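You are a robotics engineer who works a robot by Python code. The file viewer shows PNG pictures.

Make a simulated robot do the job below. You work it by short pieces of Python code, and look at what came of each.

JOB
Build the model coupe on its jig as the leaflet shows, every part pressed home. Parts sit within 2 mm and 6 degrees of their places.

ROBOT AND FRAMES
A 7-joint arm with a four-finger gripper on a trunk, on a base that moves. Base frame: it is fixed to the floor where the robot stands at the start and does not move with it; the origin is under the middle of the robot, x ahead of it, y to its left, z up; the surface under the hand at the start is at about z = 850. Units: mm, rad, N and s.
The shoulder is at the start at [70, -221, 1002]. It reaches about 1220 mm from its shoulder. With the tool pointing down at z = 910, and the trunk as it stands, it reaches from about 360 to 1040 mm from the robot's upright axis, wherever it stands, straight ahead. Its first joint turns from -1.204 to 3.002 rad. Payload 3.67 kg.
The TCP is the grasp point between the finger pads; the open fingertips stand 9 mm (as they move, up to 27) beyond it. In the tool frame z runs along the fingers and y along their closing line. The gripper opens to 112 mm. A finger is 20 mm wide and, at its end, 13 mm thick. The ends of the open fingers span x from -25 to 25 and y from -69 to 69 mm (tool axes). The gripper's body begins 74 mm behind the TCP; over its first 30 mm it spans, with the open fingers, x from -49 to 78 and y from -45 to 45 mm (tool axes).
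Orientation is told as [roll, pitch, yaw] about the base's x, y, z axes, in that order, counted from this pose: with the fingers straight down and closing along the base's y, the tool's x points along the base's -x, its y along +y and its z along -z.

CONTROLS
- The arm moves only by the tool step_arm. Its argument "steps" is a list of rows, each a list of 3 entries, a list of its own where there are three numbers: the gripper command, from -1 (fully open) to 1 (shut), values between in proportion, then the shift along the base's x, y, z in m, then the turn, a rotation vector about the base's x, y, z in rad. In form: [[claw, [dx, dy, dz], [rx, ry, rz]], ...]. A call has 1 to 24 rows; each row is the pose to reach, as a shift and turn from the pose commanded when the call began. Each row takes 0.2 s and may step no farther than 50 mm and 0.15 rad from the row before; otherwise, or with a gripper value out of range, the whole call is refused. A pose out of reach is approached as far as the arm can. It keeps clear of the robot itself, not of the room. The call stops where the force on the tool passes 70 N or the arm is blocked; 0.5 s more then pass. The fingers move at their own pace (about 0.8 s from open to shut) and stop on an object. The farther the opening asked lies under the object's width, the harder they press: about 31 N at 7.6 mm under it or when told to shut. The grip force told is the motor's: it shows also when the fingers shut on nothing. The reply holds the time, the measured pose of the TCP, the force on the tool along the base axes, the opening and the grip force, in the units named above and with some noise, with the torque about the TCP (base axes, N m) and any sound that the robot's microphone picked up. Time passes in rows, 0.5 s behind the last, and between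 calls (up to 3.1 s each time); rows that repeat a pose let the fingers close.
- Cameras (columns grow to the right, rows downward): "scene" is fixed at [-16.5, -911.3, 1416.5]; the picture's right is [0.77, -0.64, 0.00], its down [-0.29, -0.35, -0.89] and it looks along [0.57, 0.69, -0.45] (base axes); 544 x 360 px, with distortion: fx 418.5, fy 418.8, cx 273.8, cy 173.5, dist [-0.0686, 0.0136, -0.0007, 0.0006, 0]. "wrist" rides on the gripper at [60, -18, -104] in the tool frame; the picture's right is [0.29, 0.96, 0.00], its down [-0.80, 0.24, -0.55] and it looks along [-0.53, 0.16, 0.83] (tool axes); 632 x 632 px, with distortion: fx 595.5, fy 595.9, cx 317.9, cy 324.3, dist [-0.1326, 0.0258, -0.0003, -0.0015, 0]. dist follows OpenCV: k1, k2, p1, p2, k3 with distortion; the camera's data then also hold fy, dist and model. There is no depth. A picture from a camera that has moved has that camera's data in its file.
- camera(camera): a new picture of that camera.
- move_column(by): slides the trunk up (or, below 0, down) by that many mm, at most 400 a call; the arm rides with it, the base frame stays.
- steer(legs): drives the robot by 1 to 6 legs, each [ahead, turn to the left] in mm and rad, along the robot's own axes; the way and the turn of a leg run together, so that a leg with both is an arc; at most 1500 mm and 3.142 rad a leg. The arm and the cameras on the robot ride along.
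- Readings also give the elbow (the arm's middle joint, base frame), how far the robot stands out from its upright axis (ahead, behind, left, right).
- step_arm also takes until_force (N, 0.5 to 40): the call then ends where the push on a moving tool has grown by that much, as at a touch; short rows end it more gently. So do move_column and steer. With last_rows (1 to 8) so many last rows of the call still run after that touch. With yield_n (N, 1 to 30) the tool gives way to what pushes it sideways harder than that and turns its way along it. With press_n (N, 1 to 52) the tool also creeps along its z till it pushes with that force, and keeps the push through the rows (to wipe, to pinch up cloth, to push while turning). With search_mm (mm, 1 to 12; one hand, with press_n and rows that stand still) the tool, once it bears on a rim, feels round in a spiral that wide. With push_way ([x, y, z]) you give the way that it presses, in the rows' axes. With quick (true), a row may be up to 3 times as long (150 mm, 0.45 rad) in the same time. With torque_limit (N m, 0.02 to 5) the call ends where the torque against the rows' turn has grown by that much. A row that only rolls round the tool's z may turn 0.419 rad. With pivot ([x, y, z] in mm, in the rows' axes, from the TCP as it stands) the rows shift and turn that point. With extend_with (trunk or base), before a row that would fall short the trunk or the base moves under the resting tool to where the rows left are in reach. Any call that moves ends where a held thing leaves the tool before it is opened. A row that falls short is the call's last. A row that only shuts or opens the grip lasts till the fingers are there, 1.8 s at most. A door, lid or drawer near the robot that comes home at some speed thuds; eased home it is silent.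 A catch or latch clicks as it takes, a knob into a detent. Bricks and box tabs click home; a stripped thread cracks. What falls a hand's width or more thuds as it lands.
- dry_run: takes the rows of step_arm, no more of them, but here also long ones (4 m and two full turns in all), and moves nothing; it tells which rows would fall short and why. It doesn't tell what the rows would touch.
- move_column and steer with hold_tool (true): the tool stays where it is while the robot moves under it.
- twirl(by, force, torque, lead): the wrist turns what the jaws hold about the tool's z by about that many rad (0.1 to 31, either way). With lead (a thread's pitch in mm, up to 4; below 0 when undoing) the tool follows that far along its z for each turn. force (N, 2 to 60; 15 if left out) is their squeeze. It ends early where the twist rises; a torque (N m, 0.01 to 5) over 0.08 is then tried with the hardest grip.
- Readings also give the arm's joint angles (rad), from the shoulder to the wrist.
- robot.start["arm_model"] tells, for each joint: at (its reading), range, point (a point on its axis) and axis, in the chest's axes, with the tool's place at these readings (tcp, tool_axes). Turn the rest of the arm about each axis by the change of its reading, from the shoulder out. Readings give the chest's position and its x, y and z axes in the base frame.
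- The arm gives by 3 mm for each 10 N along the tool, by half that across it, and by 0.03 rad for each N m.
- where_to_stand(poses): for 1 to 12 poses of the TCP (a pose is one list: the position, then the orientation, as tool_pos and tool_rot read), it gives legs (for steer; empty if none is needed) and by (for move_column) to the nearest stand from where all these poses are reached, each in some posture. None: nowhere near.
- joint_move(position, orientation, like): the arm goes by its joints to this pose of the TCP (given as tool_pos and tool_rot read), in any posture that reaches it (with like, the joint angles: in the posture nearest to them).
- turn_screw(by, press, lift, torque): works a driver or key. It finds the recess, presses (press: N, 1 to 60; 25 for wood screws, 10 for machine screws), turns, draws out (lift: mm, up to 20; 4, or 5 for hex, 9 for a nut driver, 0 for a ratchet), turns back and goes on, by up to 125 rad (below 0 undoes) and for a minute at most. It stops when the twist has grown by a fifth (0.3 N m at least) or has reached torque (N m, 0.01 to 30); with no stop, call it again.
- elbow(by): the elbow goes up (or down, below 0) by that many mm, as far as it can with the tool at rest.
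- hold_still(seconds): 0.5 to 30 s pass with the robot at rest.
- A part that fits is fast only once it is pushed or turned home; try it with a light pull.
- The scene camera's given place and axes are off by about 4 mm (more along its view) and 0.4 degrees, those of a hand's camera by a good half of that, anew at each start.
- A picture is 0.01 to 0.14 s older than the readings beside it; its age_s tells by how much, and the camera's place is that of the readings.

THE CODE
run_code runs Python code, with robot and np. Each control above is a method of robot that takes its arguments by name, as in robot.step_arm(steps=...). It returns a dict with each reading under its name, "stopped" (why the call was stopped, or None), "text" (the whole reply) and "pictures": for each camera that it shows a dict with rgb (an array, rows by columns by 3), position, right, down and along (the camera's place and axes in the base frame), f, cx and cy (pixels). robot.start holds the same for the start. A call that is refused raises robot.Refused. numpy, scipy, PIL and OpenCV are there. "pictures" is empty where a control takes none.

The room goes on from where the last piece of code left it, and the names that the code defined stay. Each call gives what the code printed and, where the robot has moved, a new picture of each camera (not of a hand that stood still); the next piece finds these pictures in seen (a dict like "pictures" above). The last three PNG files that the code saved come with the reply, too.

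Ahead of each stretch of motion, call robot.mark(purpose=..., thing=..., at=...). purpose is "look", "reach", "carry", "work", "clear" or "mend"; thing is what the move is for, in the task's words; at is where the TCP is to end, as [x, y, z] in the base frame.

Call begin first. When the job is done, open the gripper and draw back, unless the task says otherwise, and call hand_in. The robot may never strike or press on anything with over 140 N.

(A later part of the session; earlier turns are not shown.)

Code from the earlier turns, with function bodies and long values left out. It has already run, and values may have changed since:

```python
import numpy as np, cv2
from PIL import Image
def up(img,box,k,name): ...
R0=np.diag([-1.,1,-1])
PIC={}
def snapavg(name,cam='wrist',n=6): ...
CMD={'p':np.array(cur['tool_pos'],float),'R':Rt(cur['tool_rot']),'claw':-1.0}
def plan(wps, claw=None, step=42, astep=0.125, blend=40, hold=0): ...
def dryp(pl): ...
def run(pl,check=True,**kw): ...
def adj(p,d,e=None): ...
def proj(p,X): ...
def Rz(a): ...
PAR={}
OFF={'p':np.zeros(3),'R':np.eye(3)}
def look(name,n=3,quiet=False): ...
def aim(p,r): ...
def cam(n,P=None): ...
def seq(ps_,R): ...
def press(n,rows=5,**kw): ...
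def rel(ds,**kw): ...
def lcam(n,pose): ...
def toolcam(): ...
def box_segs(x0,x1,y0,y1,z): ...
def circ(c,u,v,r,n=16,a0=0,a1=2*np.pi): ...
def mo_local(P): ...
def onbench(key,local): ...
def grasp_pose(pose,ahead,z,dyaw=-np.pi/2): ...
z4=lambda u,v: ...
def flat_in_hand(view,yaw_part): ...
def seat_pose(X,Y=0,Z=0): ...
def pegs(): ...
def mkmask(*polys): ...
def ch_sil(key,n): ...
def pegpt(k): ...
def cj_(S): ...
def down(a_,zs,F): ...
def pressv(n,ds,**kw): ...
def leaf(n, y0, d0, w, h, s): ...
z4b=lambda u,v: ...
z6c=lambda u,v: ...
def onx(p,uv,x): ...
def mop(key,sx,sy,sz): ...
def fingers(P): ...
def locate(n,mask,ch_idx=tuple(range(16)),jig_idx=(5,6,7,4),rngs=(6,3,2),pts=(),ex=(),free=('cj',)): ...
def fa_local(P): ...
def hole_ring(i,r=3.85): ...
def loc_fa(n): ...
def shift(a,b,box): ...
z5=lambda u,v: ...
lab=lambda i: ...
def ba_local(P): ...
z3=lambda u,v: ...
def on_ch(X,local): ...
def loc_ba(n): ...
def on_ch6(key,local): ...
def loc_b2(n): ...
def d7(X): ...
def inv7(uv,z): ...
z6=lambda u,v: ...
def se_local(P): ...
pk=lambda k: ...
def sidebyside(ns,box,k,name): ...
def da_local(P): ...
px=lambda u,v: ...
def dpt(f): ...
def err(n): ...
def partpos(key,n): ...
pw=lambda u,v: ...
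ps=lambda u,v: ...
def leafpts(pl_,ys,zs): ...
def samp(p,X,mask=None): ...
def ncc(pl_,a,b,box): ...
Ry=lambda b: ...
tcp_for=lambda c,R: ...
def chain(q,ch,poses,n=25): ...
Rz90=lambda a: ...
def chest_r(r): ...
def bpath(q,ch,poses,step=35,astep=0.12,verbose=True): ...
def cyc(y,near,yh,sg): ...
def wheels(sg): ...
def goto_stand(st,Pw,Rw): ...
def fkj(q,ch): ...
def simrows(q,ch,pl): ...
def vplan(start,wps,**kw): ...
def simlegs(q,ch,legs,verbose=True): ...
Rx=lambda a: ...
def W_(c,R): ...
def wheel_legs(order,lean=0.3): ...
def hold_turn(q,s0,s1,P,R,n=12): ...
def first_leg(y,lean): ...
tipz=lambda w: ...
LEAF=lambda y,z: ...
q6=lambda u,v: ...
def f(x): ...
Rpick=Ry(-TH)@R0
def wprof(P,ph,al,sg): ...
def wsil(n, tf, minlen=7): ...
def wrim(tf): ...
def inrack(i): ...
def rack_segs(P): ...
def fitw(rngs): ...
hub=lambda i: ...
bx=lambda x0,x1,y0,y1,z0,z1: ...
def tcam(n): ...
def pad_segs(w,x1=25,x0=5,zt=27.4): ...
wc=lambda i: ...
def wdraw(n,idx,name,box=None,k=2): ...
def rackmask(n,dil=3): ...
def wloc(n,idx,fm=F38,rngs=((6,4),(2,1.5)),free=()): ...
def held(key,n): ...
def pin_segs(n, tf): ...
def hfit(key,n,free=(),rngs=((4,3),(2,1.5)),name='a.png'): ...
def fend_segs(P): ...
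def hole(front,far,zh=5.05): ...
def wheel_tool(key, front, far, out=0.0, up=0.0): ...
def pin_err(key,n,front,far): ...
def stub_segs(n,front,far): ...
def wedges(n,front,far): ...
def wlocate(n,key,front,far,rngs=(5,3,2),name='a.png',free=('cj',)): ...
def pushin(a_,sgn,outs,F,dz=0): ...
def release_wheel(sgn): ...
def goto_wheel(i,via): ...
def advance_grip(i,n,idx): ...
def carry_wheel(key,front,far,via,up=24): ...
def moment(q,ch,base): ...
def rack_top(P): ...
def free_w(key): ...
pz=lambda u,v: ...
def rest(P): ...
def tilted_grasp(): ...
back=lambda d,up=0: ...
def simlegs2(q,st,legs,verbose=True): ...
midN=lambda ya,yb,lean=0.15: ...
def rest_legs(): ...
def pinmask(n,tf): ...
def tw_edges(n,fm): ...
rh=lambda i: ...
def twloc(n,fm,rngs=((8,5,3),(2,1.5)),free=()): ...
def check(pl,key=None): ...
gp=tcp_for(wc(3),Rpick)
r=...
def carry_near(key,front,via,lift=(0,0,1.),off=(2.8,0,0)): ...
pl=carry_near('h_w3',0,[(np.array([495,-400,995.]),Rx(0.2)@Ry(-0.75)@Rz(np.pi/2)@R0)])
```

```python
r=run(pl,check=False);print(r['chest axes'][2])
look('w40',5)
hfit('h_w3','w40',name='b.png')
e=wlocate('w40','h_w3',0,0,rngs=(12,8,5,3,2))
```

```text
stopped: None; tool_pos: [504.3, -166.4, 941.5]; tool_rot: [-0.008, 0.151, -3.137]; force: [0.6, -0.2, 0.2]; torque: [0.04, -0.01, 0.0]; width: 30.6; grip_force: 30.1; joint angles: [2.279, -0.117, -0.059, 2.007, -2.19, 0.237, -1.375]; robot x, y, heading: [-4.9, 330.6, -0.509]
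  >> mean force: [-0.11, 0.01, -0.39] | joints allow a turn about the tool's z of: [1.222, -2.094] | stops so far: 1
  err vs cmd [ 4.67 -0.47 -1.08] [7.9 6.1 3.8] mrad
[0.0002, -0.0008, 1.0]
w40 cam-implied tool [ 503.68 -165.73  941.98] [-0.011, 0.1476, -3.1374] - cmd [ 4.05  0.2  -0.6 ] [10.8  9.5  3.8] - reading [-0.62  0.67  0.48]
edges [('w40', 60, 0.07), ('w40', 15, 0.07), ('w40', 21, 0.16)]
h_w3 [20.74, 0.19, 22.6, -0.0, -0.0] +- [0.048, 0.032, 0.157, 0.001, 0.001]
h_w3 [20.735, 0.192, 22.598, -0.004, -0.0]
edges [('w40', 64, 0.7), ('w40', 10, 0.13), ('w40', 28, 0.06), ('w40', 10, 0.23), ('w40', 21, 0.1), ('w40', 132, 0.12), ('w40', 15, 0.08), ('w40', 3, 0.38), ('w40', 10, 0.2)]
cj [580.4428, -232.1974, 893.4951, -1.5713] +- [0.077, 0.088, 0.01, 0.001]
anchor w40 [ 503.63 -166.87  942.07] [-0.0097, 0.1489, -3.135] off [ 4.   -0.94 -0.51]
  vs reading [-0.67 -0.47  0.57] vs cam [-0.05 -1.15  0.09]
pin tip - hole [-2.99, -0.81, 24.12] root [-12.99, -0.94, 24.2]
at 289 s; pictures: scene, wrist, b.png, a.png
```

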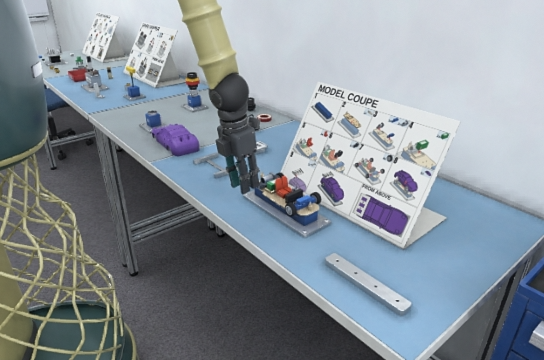

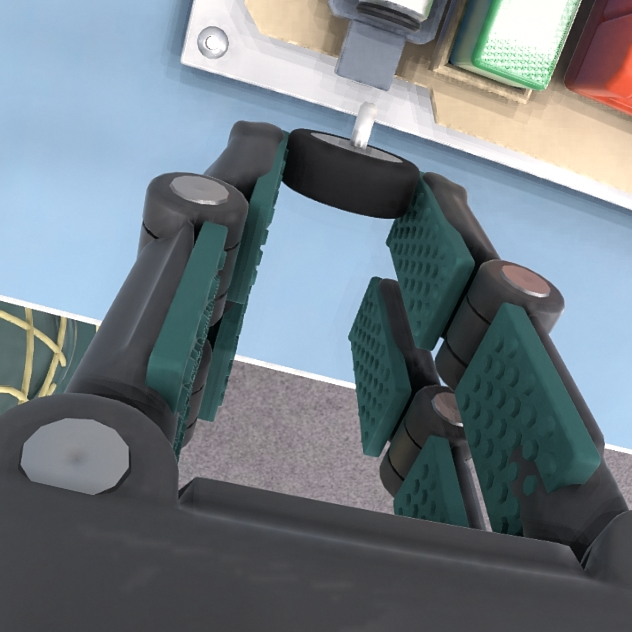

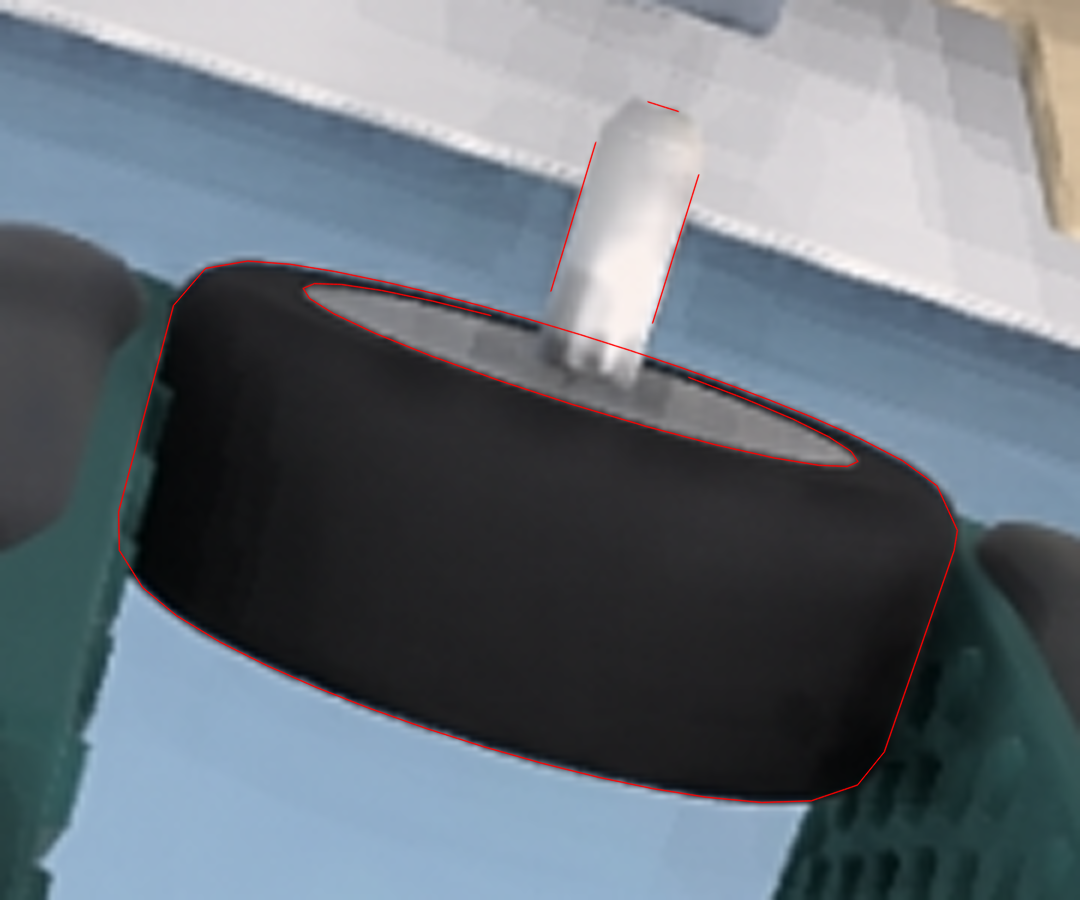

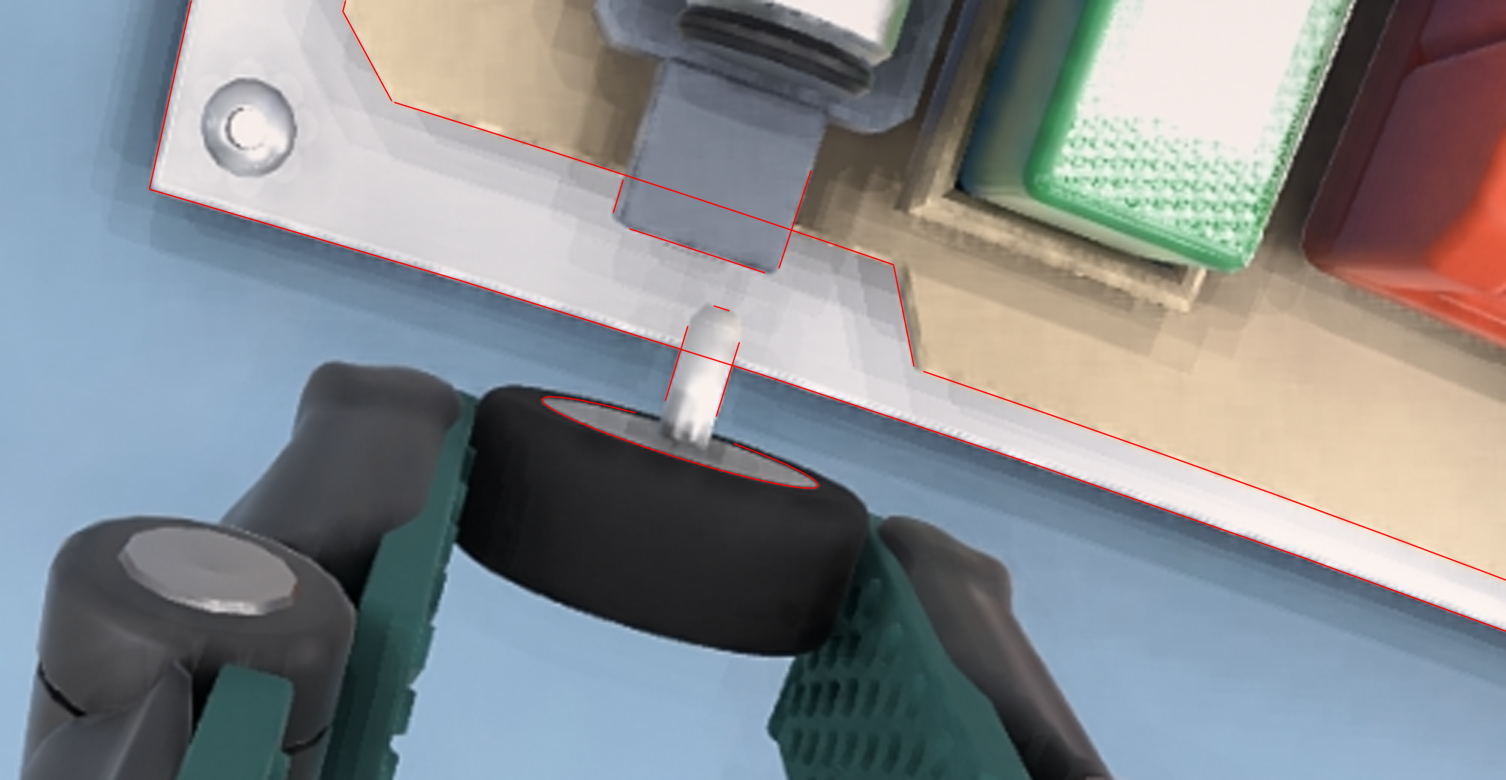

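```python
PAR['h_w3'][2]=22.8
tp,tR=wheel_tool('h_w3',0,0,13.0,0);a_=aim(tp,tR);print(a_[0]-CMD['p'])
r=run(seq([a_[0]+[0,0,z] for z in (14,5,1,0,0)],a_[1]),check=False,until_force=4)
look('w41',5)
e=wlocate('w41','h_w3',0,0)
```

```text
[ -0.2    1.52 -24.26]
stopped: None; tool_pos: [502.4, -164.8, 919.0]; tool_rot: [0.004, 0.162, 3.133]; force: [0.0, -0.6, -0.3]; torque: [0.0, -0.01, -0.04]; width: 30.6; grip_force: 29.9; joint angles: [2.239, -0.073, -0.023, 2.002, -2.169, 0.157, -1.403]; robot x, y, heading: [-4.9, 330.6, -0.509]
  >> joints allow a turn about the tool's z of: [2.094, -2.094] | stops so far: 1
  err vs cmd [ 2.97 -0.38  0.68] [5.5 3.7 1.8] mrad
w41 cam-implied tool [ 502.62 -163.73  919.77] [0.0018, 0.16, 3.1332] - cmd [3.19 0.69 1.44] [7.8 5.7 2.4] - reading [0.22 1.07 0.77]
edges [('w41', 53, 0.3), ('w41', 13, 0.23), ('w41', 36, 0.21), ('w41', 11, 0.18), ('w41', 22, 0.08), ('w41', 131, 0.14), ('w41', 18, 0.04), ('w41', 4, 0.31), ('w41', 13, 0.06)]
cj [580.2902, -232.1352, 893.4954, -1.5728] +- [0.073, 0.084, 0.01, 0.001]
anchor w41 [ 503.24 -164.72  918.52] [0.0024, 0.1613, 3.1347] off [ 3.81 -0.3   0.2 ]
  vs reading [ 0.84  0.08 -0.48] vs cam [ 0.62 -0.99 -1.24]
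pin tip - hole [-3.06, 0.39, 0.86] root [-13.06, 0.4, 0.83]
at 291 s; pictures: scene, wrist, a.png
```

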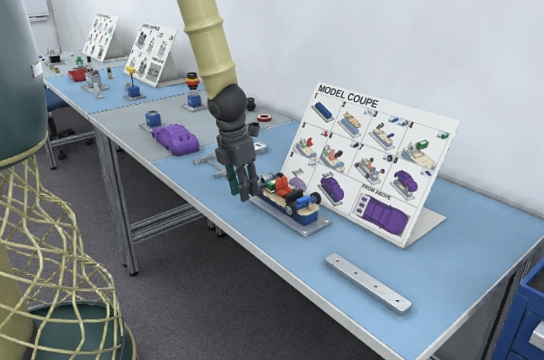

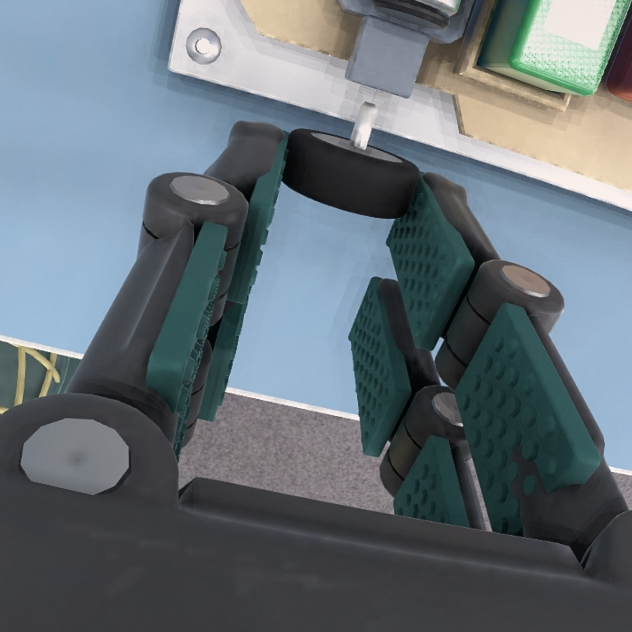

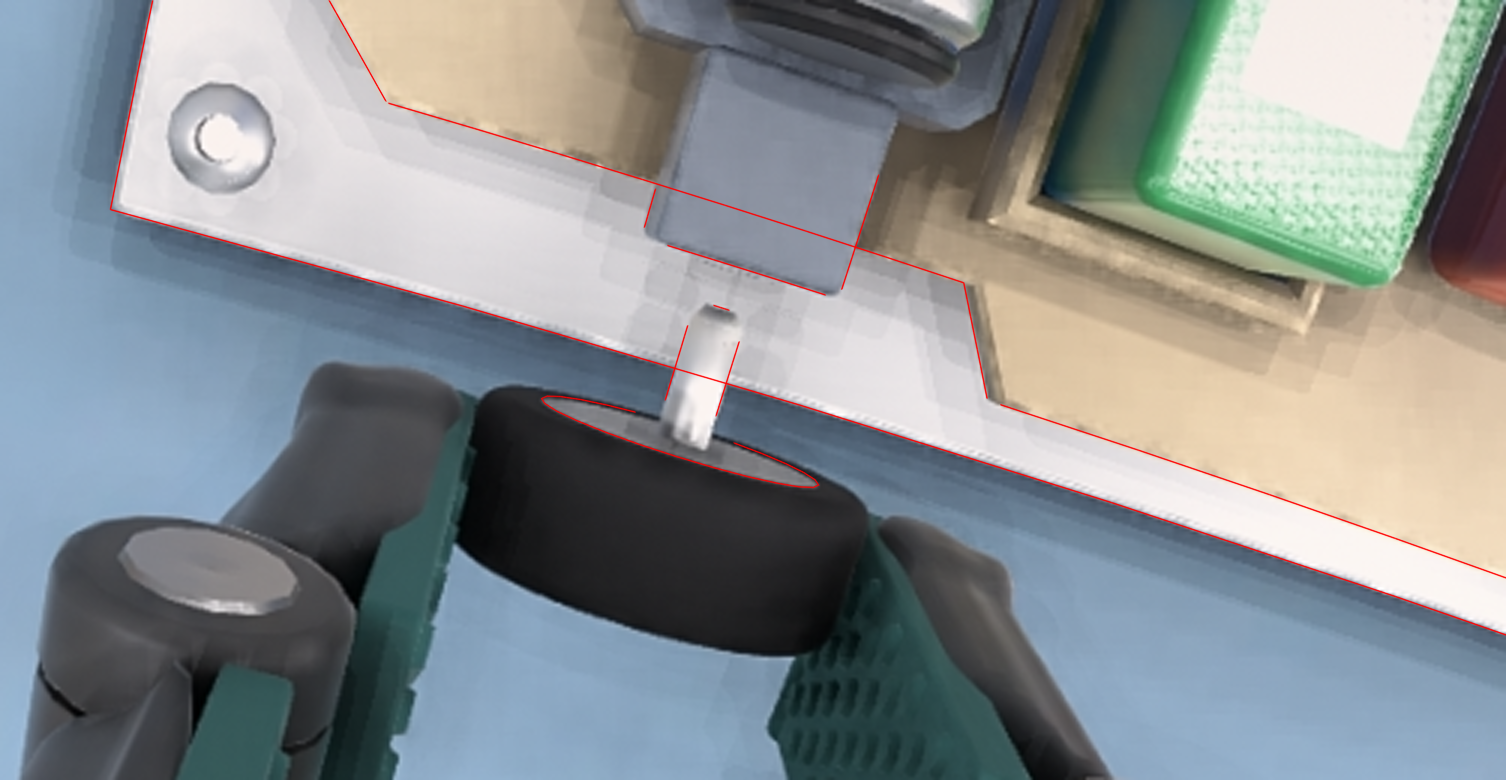

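```python
tp,tR=wheel_tool('h_w3',0,0,0,0);a_=aim(tp,tR)
robot.mark(purpose='work',thing='wheel',at=[float(x) for x in tp])
r=pushin(a_,-1,[12,10.5,9,7.5,5.5,3,0.5,-2,-4,-6,-6,-6],14,0.1)
look('w42',4)
e=wlocate('w42','h_w3',0,0)
```

```text
stopped: stopped in row 12: the force on the tool changed by as much as was asked; the commanded pose now lies on the row's line, as far along as the tool got; tool_pos: [515.8, -165.0, 917.8]; tool_rot: [0.004, 0.16, 3.133]; force: [-6.1, -0.7, 0.9]; torque: [-0.05, 0.02, -0.03]; width: 30.6; grip_force: 30.4; joint angles: [2.231, -0.11, -0.038, 1.972, -2.162, 0.194, -1.381]; robot x, y, heading: [-4.9, 330.5, -0.509]
  >> mean force: [-14.79, -1.99, 4.61] | joints allow a turn about the tool's z of: [1.571, -2.269] | heard: snap | stops so far: 1 | stopped in row 12: the force on the tool changed by as much as was asked; the commanded pose now lies on the row's line, as far along as the tool got
w42 cam-implied tool [ 515.4  -163.49  916.81] [0.0005, 0.1607, 3.133] - cmd [ 3.41  1.42 -0.9 ] [9.  5.  2.3] - reading [-0.4   1.51 -0.99]
edges [('w42', 48, 0.11), ('w42', 9, 0.18), ('w42', 28, 0.2), ('w42', 12, 0.19), ('w42', 39, 0.07), ('w42', 66, 0.07), ('w42', 4, 0.4), ('w42', 12, 0.19)]
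cj [580.2591, -231.9963, 893.4955, -1.5735] +- [0.071, 0.085, 0.01, 0.001]
anchor w42 [ 516.02 -164.87  917.7 ] [0.0018, 0.1605, 3.1332] off [ 4.03  0.04 -0.01]
  vs reading [ 0.22  0.13 -0.1 ] vs cam [ 0.62 -1.39  0.89]
pin tip - hole [9.69, 0.05, 0.01] root [-0.31, 0.07, -0.02]
at 294 s; pictures: scene, wrist, a.png
```

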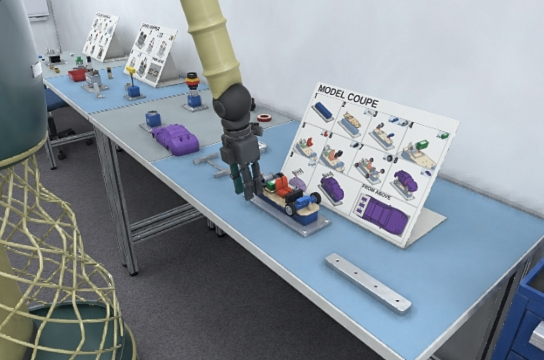

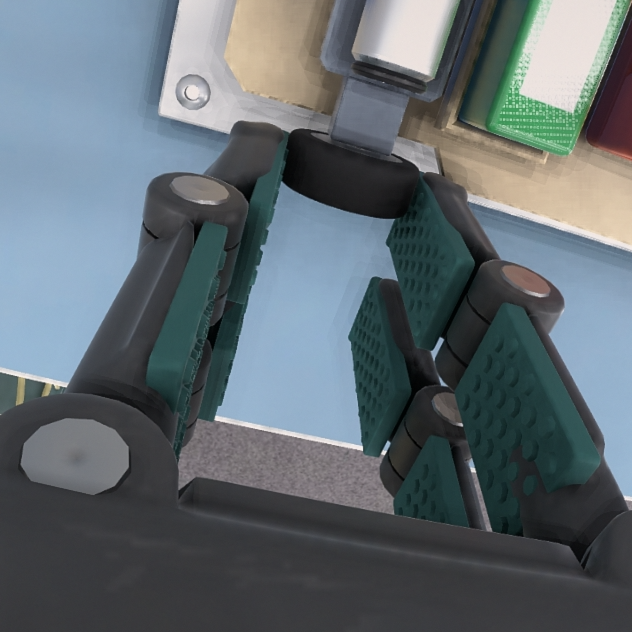

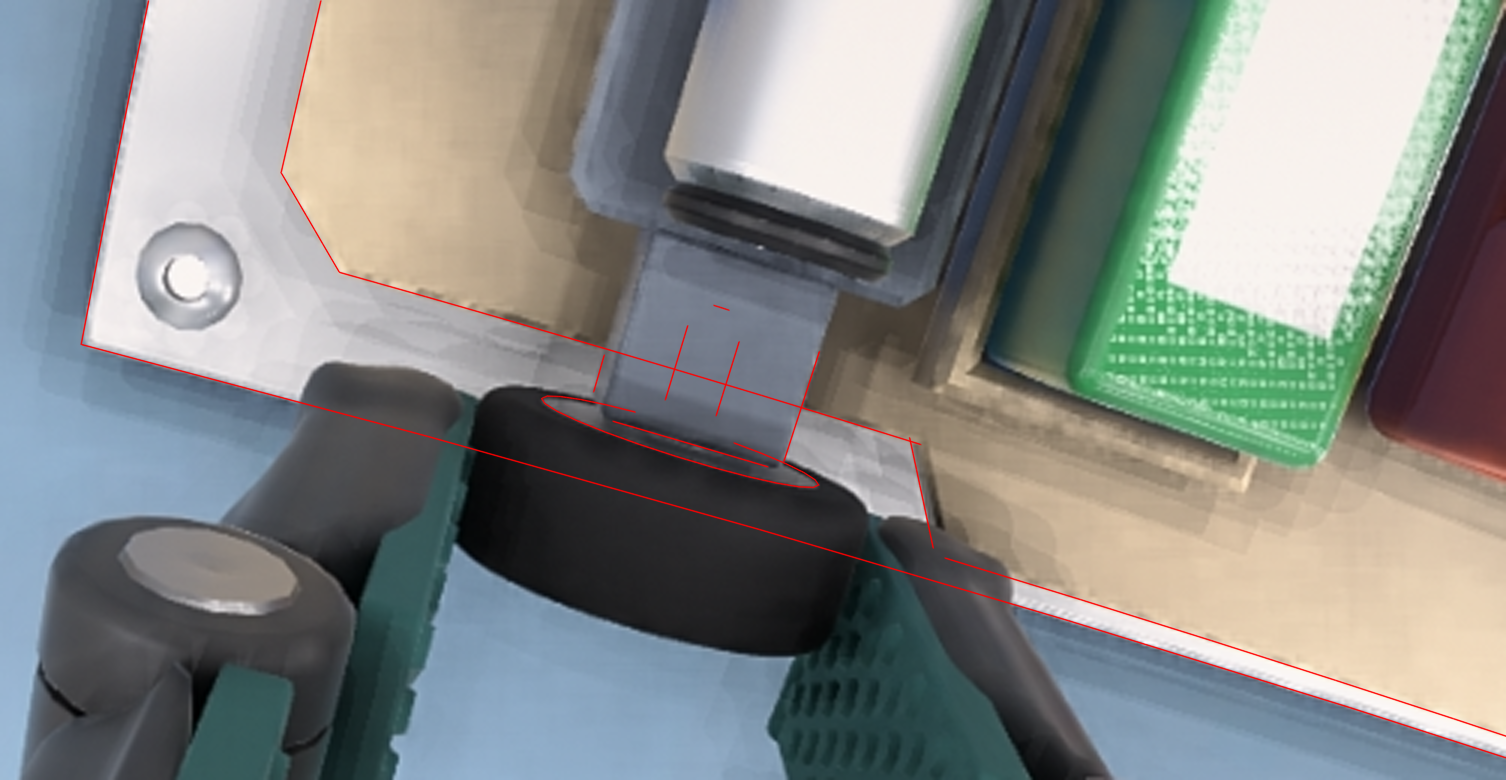

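```python
r=rel([[-1.6,0,0],[-2.6,0,0],[-2.6,0,0],[-2.6,0,0]])
for k in range(4):
    if 'pop' in r['text'] or max(r['mean force'][0],r['force'][0]-1)>1.0: break
    r=rel([[-0.45,0,0]]*3)
look('w43',3,True)
sidebyside(['w42','w43'],(300,100,420,190),5,'a.png')
```

```text
stopped: None; tool_pos: [515.3, -165.1, 917.7]; tool_rot: [0.003, 0.161, 3.134]; force: [1.5, -1.1, 0.9]; torque: [-0.04, -0.04, 0.01]; width: 30.6; grip_force: 30.1; joint angles: [2.231, -0.101, -0.033, 1.976, -2.162, 0.185, -1.388]; robot x, y, heading: [-4.9, 330.5, -0.509]
  >> mean force: [0.92, -1.32, 0.92] | joints allow a turn about the tool's z of: [1.571, -2.269] | stops so far: 1
stopped: None; tool_pos: [515.8, -165.6, 919.1]; tool_rot: [0.001, 0.163, 3.136]; force: [4.6, 0.2, 1.2]; torque: [-0.04, -0.04, 0.06]; width: 30.6; grip_force: 30.4; joint angles: [2.231, -0.098, -0.031, 1.976, -2.162, 0.183, -1.393]; robot x, y, heading: [-4.9, 330.5, -0.509]
  >> mean force: [3.7, 0.47, 0.76] | joints allow a turn about the tool's z of: [1.745, -2.269] | stops so far: 1
at 295 s; pictures: scene, wrist, a.png
```

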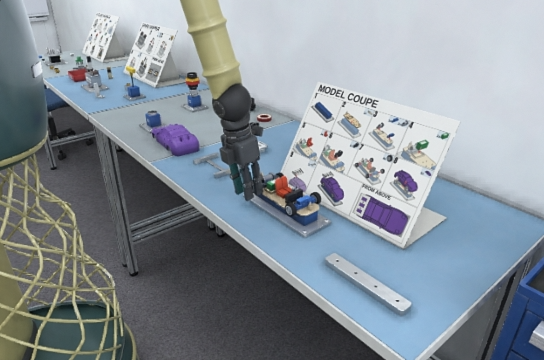

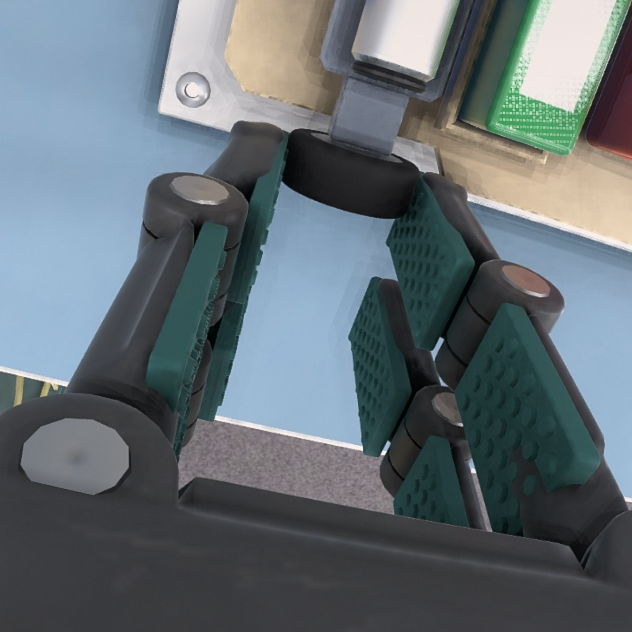

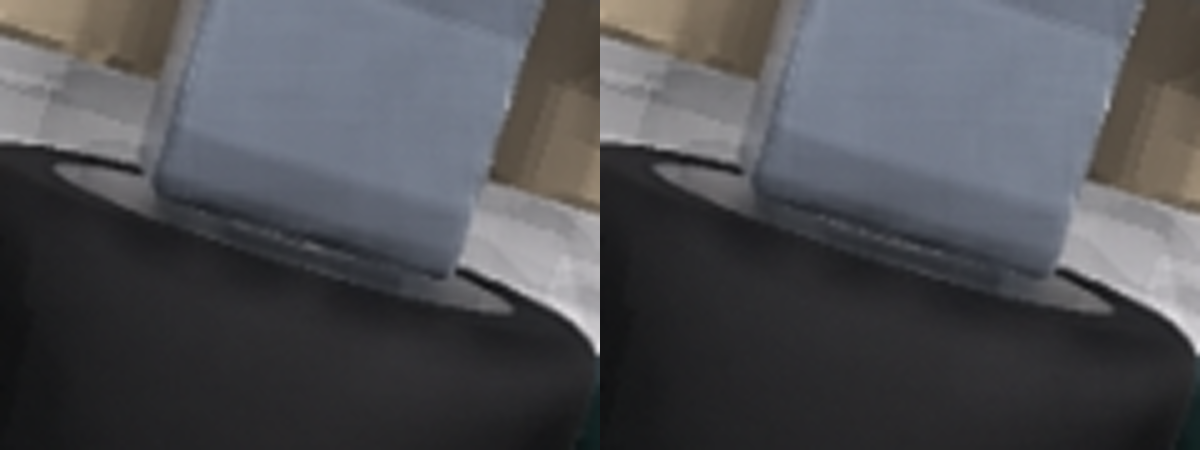

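```python
release_wheel(-1.2)
look('w44',2,True)
B0=np.array([565,345,880.])
for n in PIC:
    if PIC[n]['rgb'].shape[0]!=632: continue
    p=cam(n) if 'e_'+n in PAR else adj(PIC[n],PAR['mount'])
    d=(B0-np.array(p['position']))@np.array(p['along'])
    if d<=0 or d/np.linalg.norm(B0-p['position'])<0.75: continue
    uv=proj(p,[B0])[0]
    if -60<uv[0]<690 and -60<uv[1]<520: print(n,uv,round(d),np.round(p['position']))
s6=snapavg('s6','scene',10)
a=cv2.resize(PIC['over1']['rgb'][0:230,390:560],None,fx=5,fy=5,interpolation=cv2.INTER_CUBIC)
Image.fromarray(a).save('a.png')
up(s6['rgb'],(135,105,215,170),14,'b.png')
Image.fromarray(PIC['over2']['rgb']).save('c.png')
```

```text
stopped: None; tool_pos: [513.8, -164.4, 925.8]; tool_rot: [0.001, 0.163, 3.136]; force: [0.3, 0.6, -0.6]; torque: [0.01, 0.02, 0.05]; width: 38.2; grip_force: 0.0; joint angles: [2.246, -0.105, -0.037, 1.986, -2.162, 0.194, -1.389]; robot x, y, heading: [-4.9, 330.6, -0.509]
  >> joints allow a turn about the tool's z of: [1.396, -2.269] | stops so far: 1
  err vs cmd [5.22 0.42 0.2 ] [8.5 2.7 5.3] mrad
over1 [478.67 117.76] 623 [ 687.  144. 1522.]
over2 [531.94  33.44] 574 [ 675.  145. 1521.]
pos spread [0. 0. 0.]
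at 297 s; pictures: scene, wrist, a.png, b.png, c.png
```

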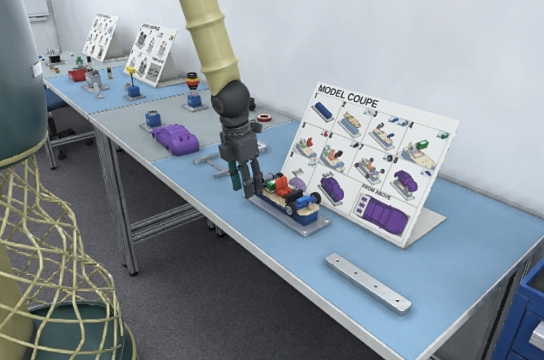

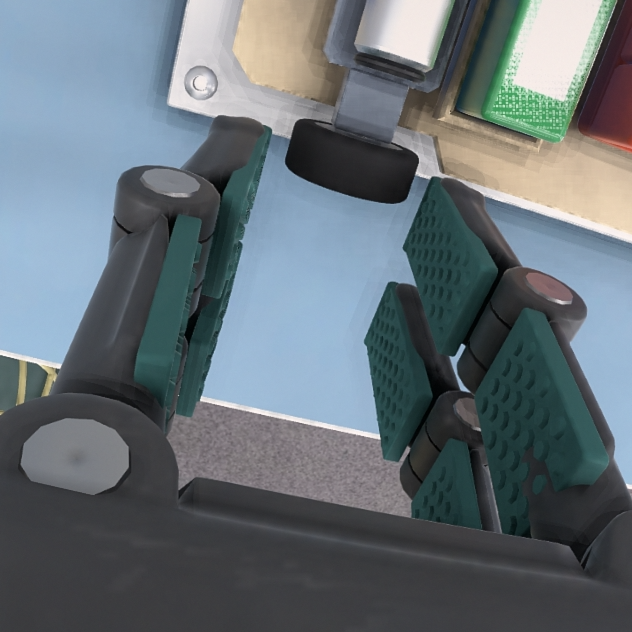

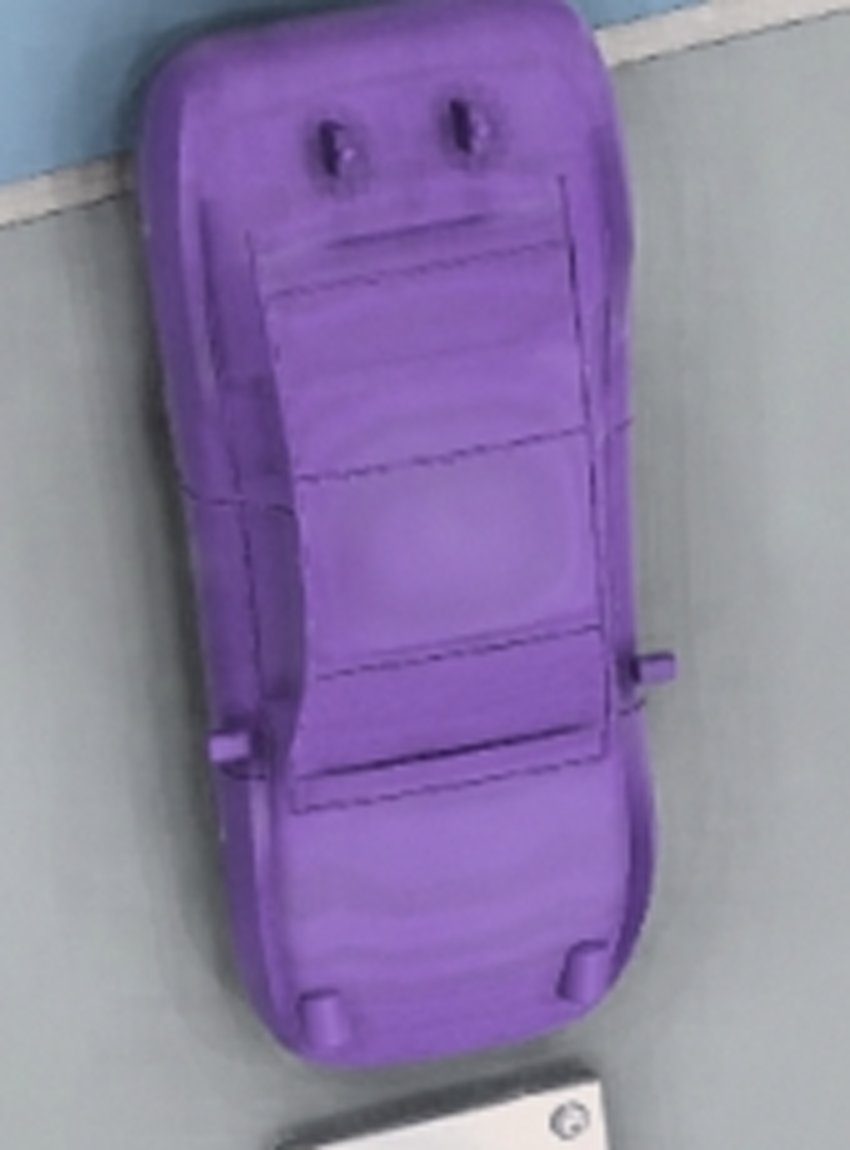

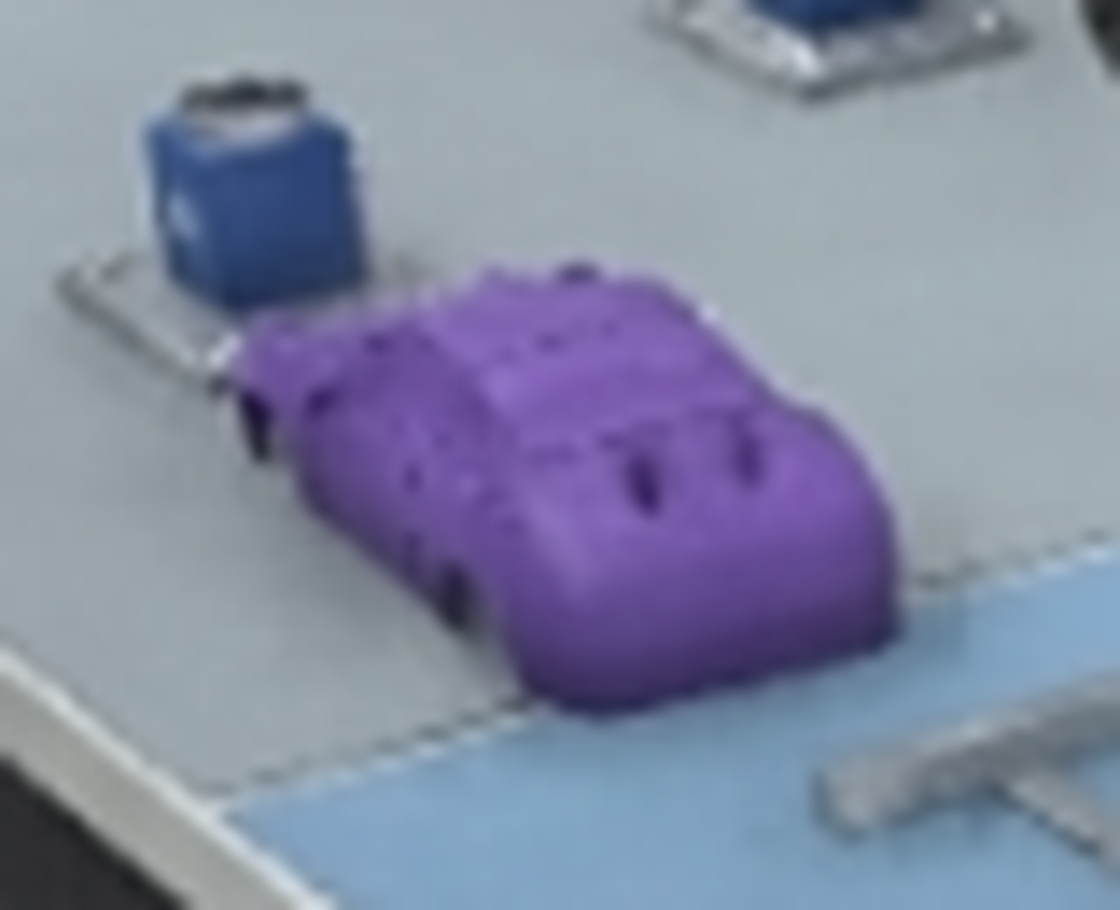

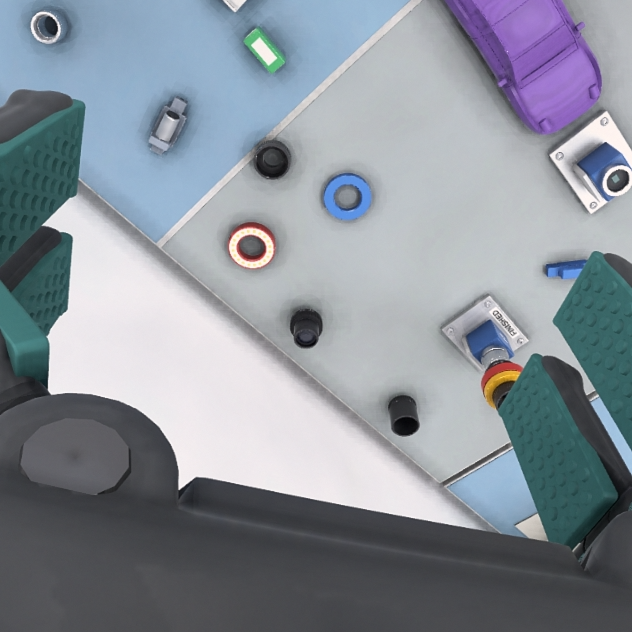

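```python
LN=np.array([1,0.024,-0.575]);LN/=np.linalg.norm(LN);LU=np.array([0.024,-1,0]);LU/=np.linalg.norm(LU);LV=np.cross(LN,LU);LV*=-np.sign(LV[2])
LO=np.array([685.8,-230,893.4])
def leafimg(n,u0,u1,v0,v1,k=8):
    U,V=np.meshgrid(np.arange(u0,u1,1/k),np.arange(v0,v1,1/k));X=LO+U[...,None]*LU+V[...,None]*LV
    p=cam(n);uv=proj(p,X.reshape(-1,3)).reshape(X.shape[:2]+(2,)).astype(np.float32)
    return cv2.remap(p['rgb'],uv[...,0],uv[...,1],cv2.INTER_CUBIC)
ims=[leafimg(n,130,295,-52,38,9) for n in ('W0','w5')]
Image.fromarray(np.vstack(ims)).save('a.png')
Image.fromarray(np.vstack([leafimg(n,130,295,-52,38,9) for n in ('w6','w1')])).save('b.png')
```

```text
at 297 s; pictures: a.png, b.png
```

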